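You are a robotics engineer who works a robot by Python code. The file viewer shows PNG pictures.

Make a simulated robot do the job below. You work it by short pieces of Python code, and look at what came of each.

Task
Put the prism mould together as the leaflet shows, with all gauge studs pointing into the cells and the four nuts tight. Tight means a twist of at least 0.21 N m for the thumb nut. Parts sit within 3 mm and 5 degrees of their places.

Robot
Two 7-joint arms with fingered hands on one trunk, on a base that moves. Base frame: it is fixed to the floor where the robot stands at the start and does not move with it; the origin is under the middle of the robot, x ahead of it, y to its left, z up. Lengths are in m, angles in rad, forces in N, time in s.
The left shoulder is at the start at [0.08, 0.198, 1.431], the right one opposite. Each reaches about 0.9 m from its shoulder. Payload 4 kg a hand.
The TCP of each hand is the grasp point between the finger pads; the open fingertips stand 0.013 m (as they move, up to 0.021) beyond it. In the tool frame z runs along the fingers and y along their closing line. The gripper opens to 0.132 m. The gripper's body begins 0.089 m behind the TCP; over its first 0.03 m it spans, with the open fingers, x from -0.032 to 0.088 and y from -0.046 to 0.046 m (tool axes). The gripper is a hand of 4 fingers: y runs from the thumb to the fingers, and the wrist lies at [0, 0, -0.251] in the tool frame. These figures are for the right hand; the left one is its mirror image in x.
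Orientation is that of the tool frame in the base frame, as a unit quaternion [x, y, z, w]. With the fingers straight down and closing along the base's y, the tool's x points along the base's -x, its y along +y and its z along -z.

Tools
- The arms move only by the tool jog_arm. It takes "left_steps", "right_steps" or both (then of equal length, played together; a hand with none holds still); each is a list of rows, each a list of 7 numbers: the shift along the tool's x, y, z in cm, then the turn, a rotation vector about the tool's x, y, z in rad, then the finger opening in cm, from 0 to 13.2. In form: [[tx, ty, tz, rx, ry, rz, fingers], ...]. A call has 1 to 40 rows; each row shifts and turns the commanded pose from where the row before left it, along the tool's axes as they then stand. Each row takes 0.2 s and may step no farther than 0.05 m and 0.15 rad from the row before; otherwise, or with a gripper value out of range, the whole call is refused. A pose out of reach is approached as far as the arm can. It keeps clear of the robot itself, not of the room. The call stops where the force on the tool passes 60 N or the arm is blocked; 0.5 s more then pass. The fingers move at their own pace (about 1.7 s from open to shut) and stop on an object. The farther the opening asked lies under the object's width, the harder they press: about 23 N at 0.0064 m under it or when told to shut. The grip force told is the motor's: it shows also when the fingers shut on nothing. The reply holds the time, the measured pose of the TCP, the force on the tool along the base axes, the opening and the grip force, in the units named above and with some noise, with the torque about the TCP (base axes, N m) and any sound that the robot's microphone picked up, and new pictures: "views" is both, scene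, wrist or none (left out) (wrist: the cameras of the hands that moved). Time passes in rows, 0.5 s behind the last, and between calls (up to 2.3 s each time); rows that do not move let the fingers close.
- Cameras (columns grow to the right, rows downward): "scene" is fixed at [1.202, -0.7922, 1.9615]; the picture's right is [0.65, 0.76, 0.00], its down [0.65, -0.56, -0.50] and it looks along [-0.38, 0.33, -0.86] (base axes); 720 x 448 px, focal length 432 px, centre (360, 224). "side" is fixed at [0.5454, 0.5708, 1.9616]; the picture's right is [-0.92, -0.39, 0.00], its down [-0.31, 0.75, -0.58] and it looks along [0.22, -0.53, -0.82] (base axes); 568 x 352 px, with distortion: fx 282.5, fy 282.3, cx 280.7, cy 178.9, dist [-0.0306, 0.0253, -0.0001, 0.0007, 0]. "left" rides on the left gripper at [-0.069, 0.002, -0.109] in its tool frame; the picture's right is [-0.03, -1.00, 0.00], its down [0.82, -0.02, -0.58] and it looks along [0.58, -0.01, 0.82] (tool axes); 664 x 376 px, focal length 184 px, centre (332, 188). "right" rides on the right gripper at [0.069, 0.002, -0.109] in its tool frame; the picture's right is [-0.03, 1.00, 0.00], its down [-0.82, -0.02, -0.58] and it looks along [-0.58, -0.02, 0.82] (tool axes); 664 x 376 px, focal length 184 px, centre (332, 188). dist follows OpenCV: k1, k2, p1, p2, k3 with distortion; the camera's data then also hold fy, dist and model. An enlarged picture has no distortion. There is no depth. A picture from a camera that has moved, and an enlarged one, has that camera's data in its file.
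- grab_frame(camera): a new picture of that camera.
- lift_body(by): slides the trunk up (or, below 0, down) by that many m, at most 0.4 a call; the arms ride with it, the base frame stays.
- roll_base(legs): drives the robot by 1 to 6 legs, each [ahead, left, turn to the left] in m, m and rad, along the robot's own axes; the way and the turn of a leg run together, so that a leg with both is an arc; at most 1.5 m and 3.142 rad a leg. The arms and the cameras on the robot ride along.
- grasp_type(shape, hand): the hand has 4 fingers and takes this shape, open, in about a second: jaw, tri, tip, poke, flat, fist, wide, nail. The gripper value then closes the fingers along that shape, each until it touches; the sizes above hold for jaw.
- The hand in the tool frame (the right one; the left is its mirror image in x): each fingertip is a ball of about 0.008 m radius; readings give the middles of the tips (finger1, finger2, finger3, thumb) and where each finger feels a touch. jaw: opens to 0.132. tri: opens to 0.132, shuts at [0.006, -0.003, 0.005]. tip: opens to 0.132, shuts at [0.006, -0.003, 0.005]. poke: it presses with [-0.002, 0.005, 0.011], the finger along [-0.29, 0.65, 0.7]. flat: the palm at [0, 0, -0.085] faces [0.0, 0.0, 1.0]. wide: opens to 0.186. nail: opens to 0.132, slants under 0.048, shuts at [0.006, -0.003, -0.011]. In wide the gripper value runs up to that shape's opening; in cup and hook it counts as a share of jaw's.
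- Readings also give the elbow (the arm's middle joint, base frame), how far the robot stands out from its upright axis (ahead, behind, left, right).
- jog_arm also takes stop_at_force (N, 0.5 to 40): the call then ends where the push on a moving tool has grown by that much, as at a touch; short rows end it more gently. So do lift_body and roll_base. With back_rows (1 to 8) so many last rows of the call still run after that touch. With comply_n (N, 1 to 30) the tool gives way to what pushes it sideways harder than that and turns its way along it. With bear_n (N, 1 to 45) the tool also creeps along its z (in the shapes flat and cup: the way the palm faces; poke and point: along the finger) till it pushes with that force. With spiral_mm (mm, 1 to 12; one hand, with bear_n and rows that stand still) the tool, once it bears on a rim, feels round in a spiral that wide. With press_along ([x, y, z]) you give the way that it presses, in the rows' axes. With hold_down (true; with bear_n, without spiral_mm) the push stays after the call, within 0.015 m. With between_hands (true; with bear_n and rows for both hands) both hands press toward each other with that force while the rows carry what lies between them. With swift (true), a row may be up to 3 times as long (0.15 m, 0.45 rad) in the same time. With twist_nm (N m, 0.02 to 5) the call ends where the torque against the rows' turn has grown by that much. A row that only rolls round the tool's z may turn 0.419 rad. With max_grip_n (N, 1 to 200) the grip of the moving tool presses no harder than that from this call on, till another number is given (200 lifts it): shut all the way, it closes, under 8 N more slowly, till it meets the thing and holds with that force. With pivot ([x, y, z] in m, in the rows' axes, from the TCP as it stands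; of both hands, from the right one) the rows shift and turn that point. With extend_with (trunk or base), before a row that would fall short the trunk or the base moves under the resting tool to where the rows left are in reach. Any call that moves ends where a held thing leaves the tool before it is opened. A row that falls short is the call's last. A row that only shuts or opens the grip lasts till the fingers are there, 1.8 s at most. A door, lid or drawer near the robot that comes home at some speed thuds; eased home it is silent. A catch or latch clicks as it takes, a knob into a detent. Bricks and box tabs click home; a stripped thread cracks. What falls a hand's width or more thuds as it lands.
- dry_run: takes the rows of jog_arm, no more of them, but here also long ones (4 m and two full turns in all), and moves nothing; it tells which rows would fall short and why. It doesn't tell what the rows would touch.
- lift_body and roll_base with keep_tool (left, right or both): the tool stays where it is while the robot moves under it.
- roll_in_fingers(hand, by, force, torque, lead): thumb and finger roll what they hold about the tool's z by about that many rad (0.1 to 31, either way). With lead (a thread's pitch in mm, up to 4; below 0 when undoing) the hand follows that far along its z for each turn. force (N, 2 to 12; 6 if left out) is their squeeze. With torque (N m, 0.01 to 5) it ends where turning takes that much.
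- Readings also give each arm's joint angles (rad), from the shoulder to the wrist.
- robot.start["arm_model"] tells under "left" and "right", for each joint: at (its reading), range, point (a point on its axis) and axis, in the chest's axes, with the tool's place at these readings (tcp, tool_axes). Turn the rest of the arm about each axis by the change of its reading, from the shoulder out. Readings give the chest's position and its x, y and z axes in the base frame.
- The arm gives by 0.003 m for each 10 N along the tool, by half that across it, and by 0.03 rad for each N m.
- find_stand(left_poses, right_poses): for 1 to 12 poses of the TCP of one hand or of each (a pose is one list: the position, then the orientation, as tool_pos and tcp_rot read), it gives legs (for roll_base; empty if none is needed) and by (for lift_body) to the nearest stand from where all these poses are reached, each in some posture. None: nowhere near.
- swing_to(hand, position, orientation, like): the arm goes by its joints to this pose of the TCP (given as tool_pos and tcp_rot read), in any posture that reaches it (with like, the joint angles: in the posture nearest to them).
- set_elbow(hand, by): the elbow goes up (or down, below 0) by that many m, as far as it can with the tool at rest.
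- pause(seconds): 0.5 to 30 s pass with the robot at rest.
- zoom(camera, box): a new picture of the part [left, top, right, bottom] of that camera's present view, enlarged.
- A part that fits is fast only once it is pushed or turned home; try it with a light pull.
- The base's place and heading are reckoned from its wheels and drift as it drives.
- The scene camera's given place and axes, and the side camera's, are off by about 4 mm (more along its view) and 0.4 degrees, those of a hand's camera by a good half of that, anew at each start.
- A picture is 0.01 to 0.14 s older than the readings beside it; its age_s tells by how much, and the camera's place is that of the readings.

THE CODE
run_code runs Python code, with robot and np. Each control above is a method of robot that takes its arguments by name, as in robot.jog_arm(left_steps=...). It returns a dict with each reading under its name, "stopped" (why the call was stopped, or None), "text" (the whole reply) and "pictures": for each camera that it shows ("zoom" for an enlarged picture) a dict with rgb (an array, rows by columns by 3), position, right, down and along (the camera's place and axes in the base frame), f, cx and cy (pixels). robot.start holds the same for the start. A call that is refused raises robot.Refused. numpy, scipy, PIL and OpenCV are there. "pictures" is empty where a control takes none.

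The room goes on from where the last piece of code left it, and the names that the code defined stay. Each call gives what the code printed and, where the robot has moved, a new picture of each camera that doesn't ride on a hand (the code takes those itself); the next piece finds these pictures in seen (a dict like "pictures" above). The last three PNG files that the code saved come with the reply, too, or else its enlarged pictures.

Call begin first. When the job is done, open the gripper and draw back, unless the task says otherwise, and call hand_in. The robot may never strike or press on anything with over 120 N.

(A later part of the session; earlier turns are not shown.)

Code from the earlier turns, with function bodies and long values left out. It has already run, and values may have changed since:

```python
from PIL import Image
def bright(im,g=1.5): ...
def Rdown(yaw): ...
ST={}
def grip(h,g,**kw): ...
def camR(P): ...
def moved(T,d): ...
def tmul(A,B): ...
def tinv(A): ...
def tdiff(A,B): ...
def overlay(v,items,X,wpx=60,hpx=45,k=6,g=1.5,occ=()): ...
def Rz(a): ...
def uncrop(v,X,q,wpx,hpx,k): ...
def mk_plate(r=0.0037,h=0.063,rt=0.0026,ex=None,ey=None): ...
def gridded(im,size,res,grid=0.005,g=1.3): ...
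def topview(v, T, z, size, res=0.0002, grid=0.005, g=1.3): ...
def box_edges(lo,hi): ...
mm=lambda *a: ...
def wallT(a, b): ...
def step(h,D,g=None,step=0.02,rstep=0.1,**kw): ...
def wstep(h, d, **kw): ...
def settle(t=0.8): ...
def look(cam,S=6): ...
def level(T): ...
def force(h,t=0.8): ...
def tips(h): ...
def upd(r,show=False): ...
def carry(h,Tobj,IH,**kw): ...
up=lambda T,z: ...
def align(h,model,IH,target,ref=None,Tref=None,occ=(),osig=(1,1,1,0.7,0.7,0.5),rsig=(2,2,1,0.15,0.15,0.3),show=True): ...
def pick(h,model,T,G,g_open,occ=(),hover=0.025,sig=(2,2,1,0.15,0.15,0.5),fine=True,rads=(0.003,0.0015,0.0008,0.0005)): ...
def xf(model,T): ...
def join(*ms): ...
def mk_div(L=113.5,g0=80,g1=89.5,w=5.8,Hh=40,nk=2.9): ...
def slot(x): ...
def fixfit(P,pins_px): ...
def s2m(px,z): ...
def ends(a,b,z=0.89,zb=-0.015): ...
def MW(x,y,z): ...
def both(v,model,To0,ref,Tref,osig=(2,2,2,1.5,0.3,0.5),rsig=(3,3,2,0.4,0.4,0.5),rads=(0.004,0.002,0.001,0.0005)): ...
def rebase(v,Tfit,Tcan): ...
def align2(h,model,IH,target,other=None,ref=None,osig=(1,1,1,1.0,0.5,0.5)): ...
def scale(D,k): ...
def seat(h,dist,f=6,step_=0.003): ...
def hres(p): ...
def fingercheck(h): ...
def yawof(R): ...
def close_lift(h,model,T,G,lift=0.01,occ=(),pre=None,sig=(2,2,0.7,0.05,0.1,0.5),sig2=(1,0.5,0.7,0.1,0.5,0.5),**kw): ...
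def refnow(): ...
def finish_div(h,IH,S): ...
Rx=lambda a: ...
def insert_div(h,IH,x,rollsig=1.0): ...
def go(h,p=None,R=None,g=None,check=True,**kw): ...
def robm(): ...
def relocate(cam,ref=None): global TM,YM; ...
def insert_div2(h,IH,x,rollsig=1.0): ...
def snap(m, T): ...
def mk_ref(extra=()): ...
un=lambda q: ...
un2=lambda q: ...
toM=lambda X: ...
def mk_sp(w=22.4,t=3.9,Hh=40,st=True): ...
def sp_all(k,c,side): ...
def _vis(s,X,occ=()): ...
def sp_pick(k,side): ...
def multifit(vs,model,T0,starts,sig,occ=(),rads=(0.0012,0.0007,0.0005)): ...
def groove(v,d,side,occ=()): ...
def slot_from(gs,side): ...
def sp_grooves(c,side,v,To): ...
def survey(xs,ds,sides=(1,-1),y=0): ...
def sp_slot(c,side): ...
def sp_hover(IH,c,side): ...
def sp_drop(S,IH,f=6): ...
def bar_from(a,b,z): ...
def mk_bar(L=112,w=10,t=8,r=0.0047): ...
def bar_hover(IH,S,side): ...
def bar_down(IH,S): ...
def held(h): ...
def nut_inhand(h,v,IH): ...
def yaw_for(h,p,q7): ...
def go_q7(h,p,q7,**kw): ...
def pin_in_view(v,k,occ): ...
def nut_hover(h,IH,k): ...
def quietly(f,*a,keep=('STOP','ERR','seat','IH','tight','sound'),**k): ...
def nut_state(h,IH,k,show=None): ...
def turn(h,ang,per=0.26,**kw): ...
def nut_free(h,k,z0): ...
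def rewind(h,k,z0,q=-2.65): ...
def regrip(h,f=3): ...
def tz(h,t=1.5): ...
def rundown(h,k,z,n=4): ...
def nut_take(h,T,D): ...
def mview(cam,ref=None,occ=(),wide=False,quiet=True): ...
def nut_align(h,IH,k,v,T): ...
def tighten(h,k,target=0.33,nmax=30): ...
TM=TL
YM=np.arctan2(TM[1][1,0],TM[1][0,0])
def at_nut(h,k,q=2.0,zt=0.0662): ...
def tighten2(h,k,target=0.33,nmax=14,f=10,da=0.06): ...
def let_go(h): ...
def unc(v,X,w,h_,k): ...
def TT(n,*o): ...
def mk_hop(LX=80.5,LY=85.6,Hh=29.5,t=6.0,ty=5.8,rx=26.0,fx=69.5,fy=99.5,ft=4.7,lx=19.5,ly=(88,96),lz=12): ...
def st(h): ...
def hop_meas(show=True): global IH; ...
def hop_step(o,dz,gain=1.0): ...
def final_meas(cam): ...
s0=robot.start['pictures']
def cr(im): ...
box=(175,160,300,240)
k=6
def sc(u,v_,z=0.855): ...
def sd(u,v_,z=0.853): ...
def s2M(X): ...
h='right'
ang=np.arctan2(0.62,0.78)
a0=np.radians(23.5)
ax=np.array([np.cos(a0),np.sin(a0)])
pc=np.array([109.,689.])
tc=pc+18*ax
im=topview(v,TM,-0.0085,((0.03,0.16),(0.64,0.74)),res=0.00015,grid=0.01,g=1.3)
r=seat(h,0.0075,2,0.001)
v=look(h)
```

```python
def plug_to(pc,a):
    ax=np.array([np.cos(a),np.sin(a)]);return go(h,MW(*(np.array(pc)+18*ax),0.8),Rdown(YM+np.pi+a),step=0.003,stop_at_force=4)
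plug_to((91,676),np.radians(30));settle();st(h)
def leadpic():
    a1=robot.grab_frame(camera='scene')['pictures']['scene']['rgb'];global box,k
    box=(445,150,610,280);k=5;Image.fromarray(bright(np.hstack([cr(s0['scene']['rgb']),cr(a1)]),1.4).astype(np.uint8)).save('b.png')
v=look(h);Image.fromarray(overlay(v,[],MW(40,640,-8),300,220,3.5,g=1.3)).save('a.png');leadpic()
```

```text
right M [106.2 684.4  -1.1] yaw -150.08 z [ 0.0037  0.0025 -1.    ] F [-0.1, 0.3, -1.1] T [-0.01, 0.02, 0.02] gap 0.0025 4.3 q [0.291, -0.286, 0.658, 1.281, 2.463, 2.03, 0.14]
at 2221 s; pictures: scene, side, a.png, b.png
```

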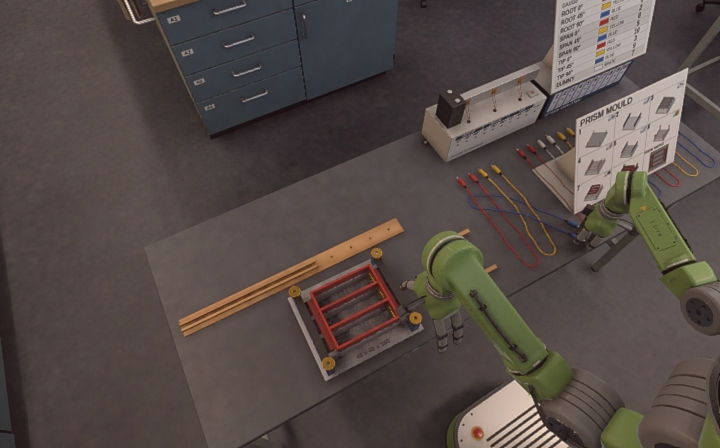

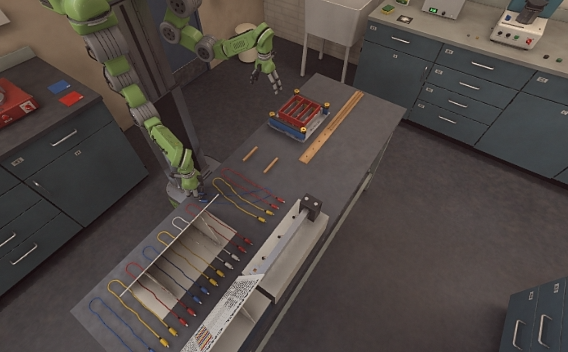

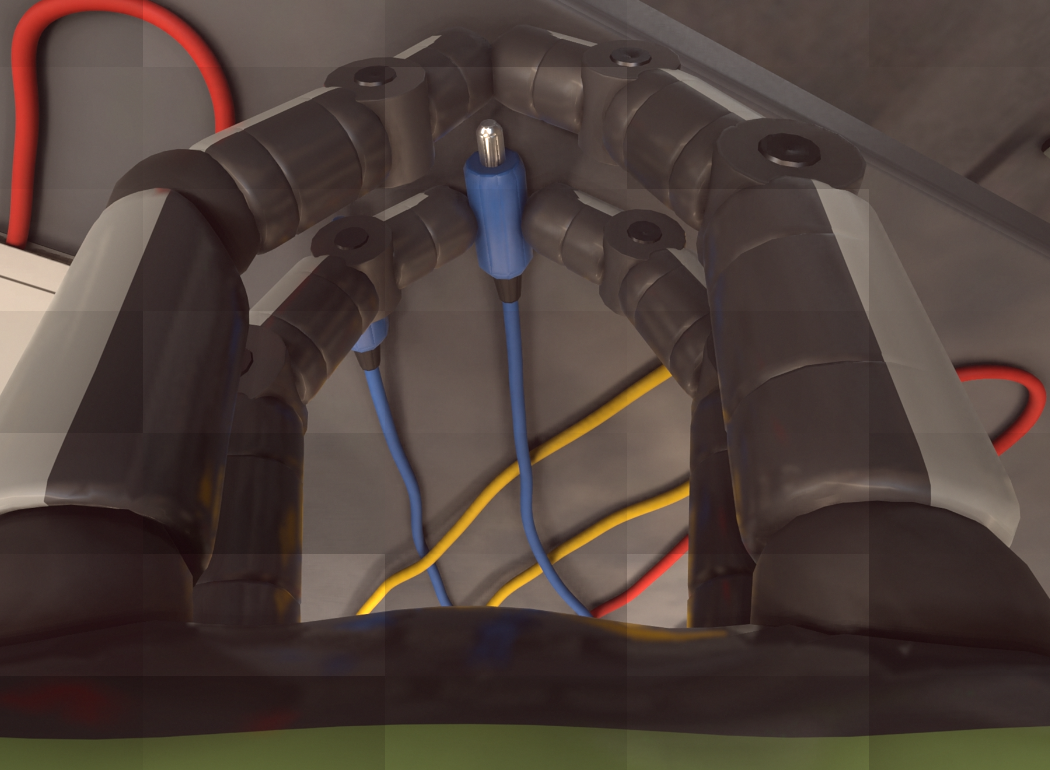

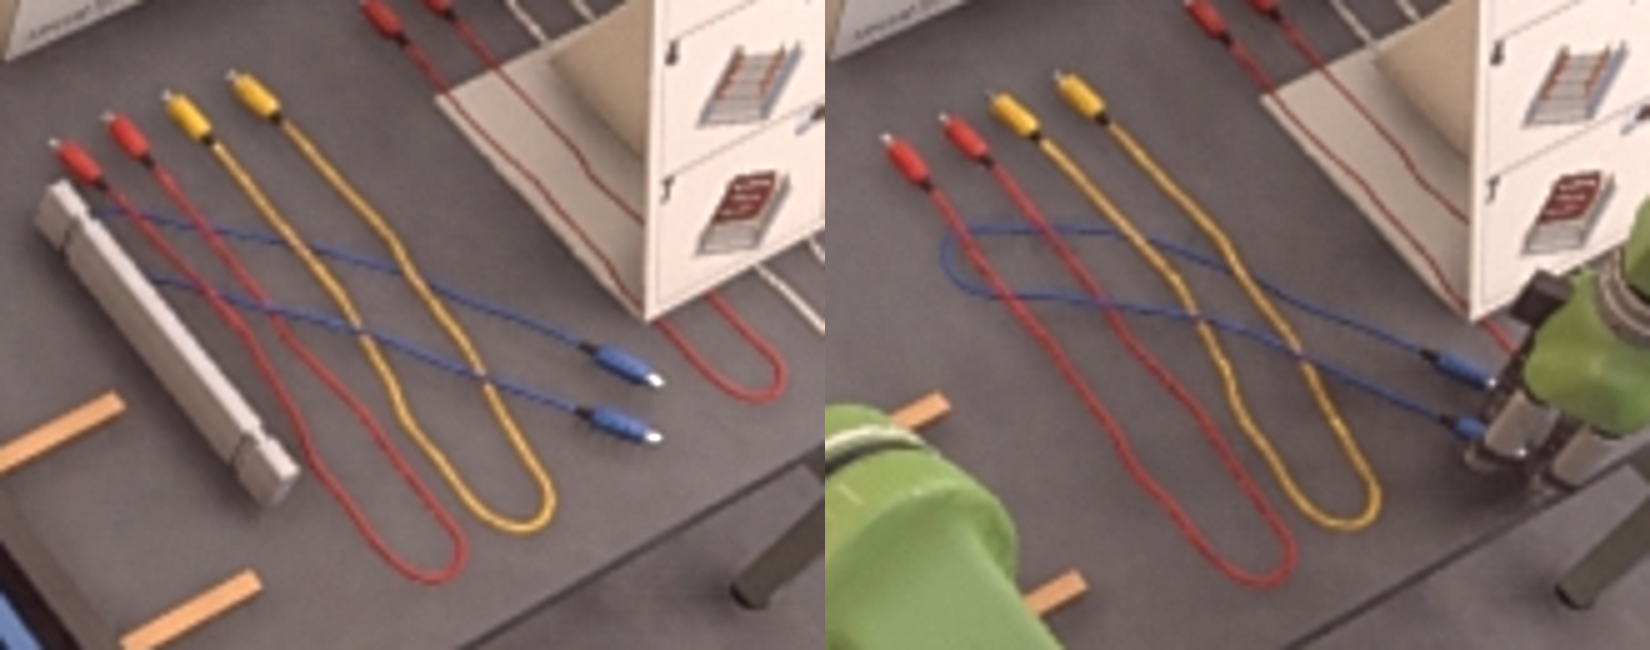

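```python
plug_to((77,663),np.radians(35));settle();st(h)
grip(h,2.0,max_grip_n=200);settle(0.5);print(ST.get('right_touch'))
wstep(h,[0,0,0.03],step=0.005,stop_at_force=3);wstep(h,TM[1]@mm(40,0,70),step=0.015)
go(h,MW(200,620,200),Rdown(YM+np.pi+0.6),g=13.2)
r=upd(robot.roll_base(legs=[[-0.10,0,0]]));print(robm())
leadpic()
a1=robot.grab_frame(camera='scene')['pictures']['scene']['rgb'];b1=robot.grab_frame(camera='side')['pictures']['side']['rgb']
Image.fromarray(robot.zoom(camera='scene',box=[275,235,445,385])['pictures']['zoom']['rgb']).save('c.png')
```

```text
right M [ 92.9 672.5   3.2] yaw -144.99 z [ 0.0023 -0.0016 -1.    ] F [0.8, 0.5, 0.2] T [0.03, 0.01, 0.02] gap 0.0024 3.7 q [0.255, -0.248, 0.656, 1.244, 2.464, 2.032, 0.082]
None
STOPPED: stopped in row 4 (right hand): the arm was blocked (arm near the robot's body); the commanded pose is now the measured one
right M [154.3 655.4 135.8] yaw -144.88 z [ 0.  0. -1.] F [-0.6, -0.1, 0.4] T [-0.04, -0.05, -0.01] gap 0.1033 0.0 q [0.236, -0.634, 1.107, 1.548, 1.979, 2.714, -0.38]
Traceback (most recent call last):
  File "code171", line 4, in <module>
    go(h,MW(200,620,200),Rdown(YM+np.pi+0.6),g=13.2)
    ~~^^^^^^^^^^^^^^^^^^^^^^^^^^^^^^^^^^^^^^^^^^^^^^
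  File "code62", line 5, in go
    if check and (e>0.009 or a>2): st(h);raise RuntimeError('fell short by %.4f m %.1f deg'%(e,a))
                                         ^^^^^^^^^^^^^^^^^^^^^^^^^^^^^^^^^^^^^^^^^^^^^^^^^^^^^^^^^
RuntimeError: fell short by 0.0864 m 0.7 deg
at 2230 s; pictures: scene, side
```

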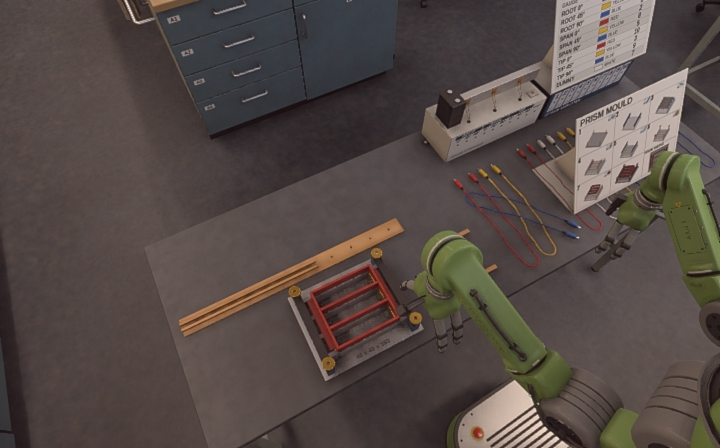

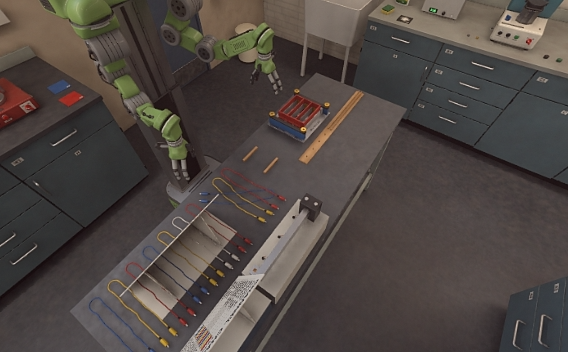

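```python
go(h,MW(110,620,140),g=13.2,step=0.01);go(h,MW(90,540,190),step=0.015);st(h)
r=upd(robot.roll_base(legs=[[-0.12,0,0]]));print(robm())
leadpic()
z=robot.zoom(camera='scene',box=[275,235,445,385])['pictures']['zoom']['rgb'];Image.fromarray(z).save('c.png');print(ST['left_finger_gap'],ST['right_finger_gap'])
```

```text
right M [ 90.1 537.6 189.4] yaw -144.88 z [-0.0003  0.002  -1.    ] F [0.3, -0.2, 0.0] T [0.01, -0.04, 0.0] gap 0.1319 0.1 q [-0.117, -0.492, 1.398, 1.103, 2.004, 2.683, -0.003]
(array([0.665, 0.419]), np.float64(183.0))
0.1318 0.1319
at 2236 s; pictures: scene, side, b.png, c.png
```

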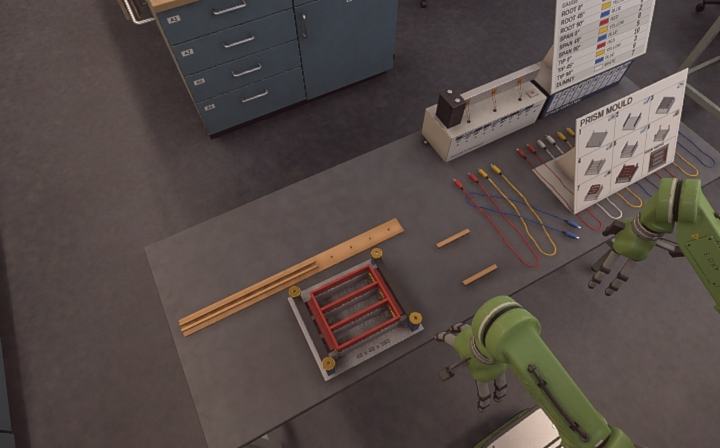

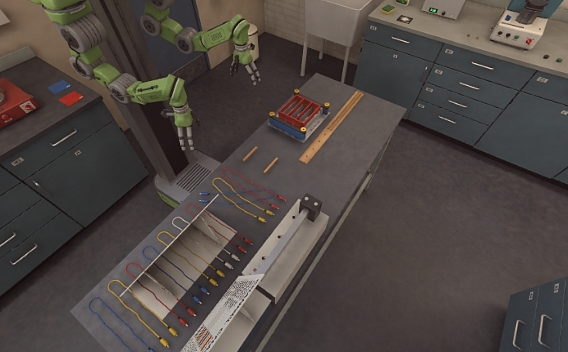

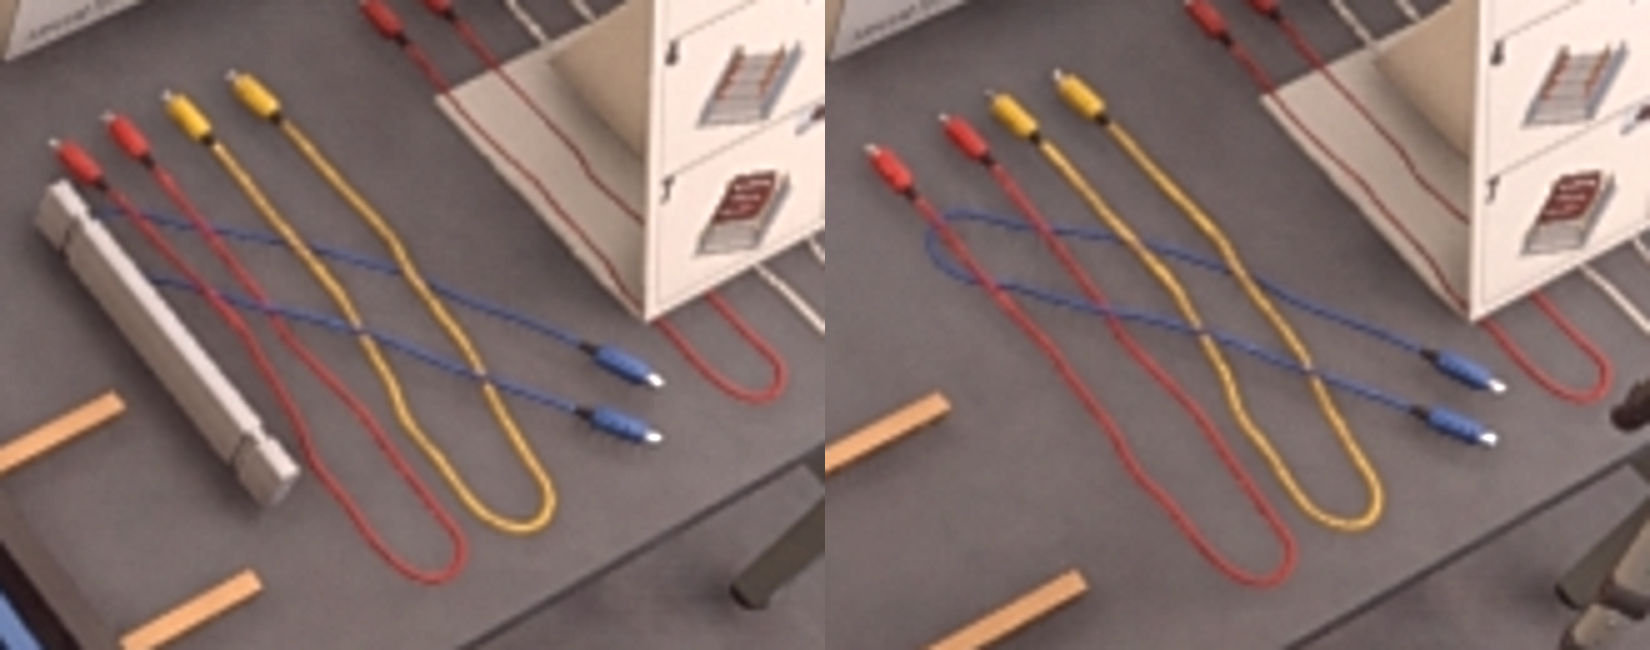

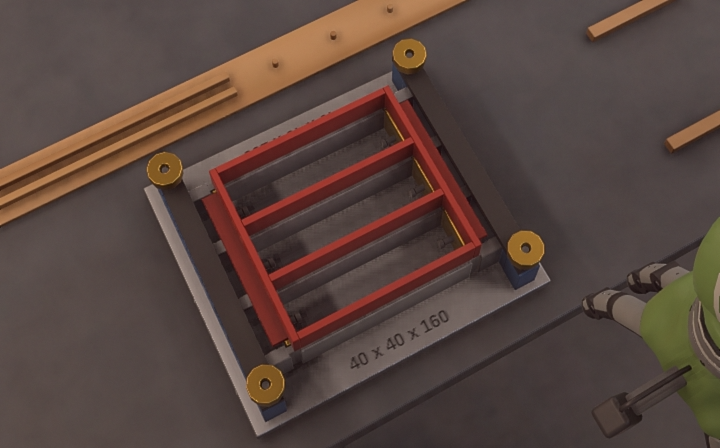

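Request:
hand_in()

```text
Handed in.
```

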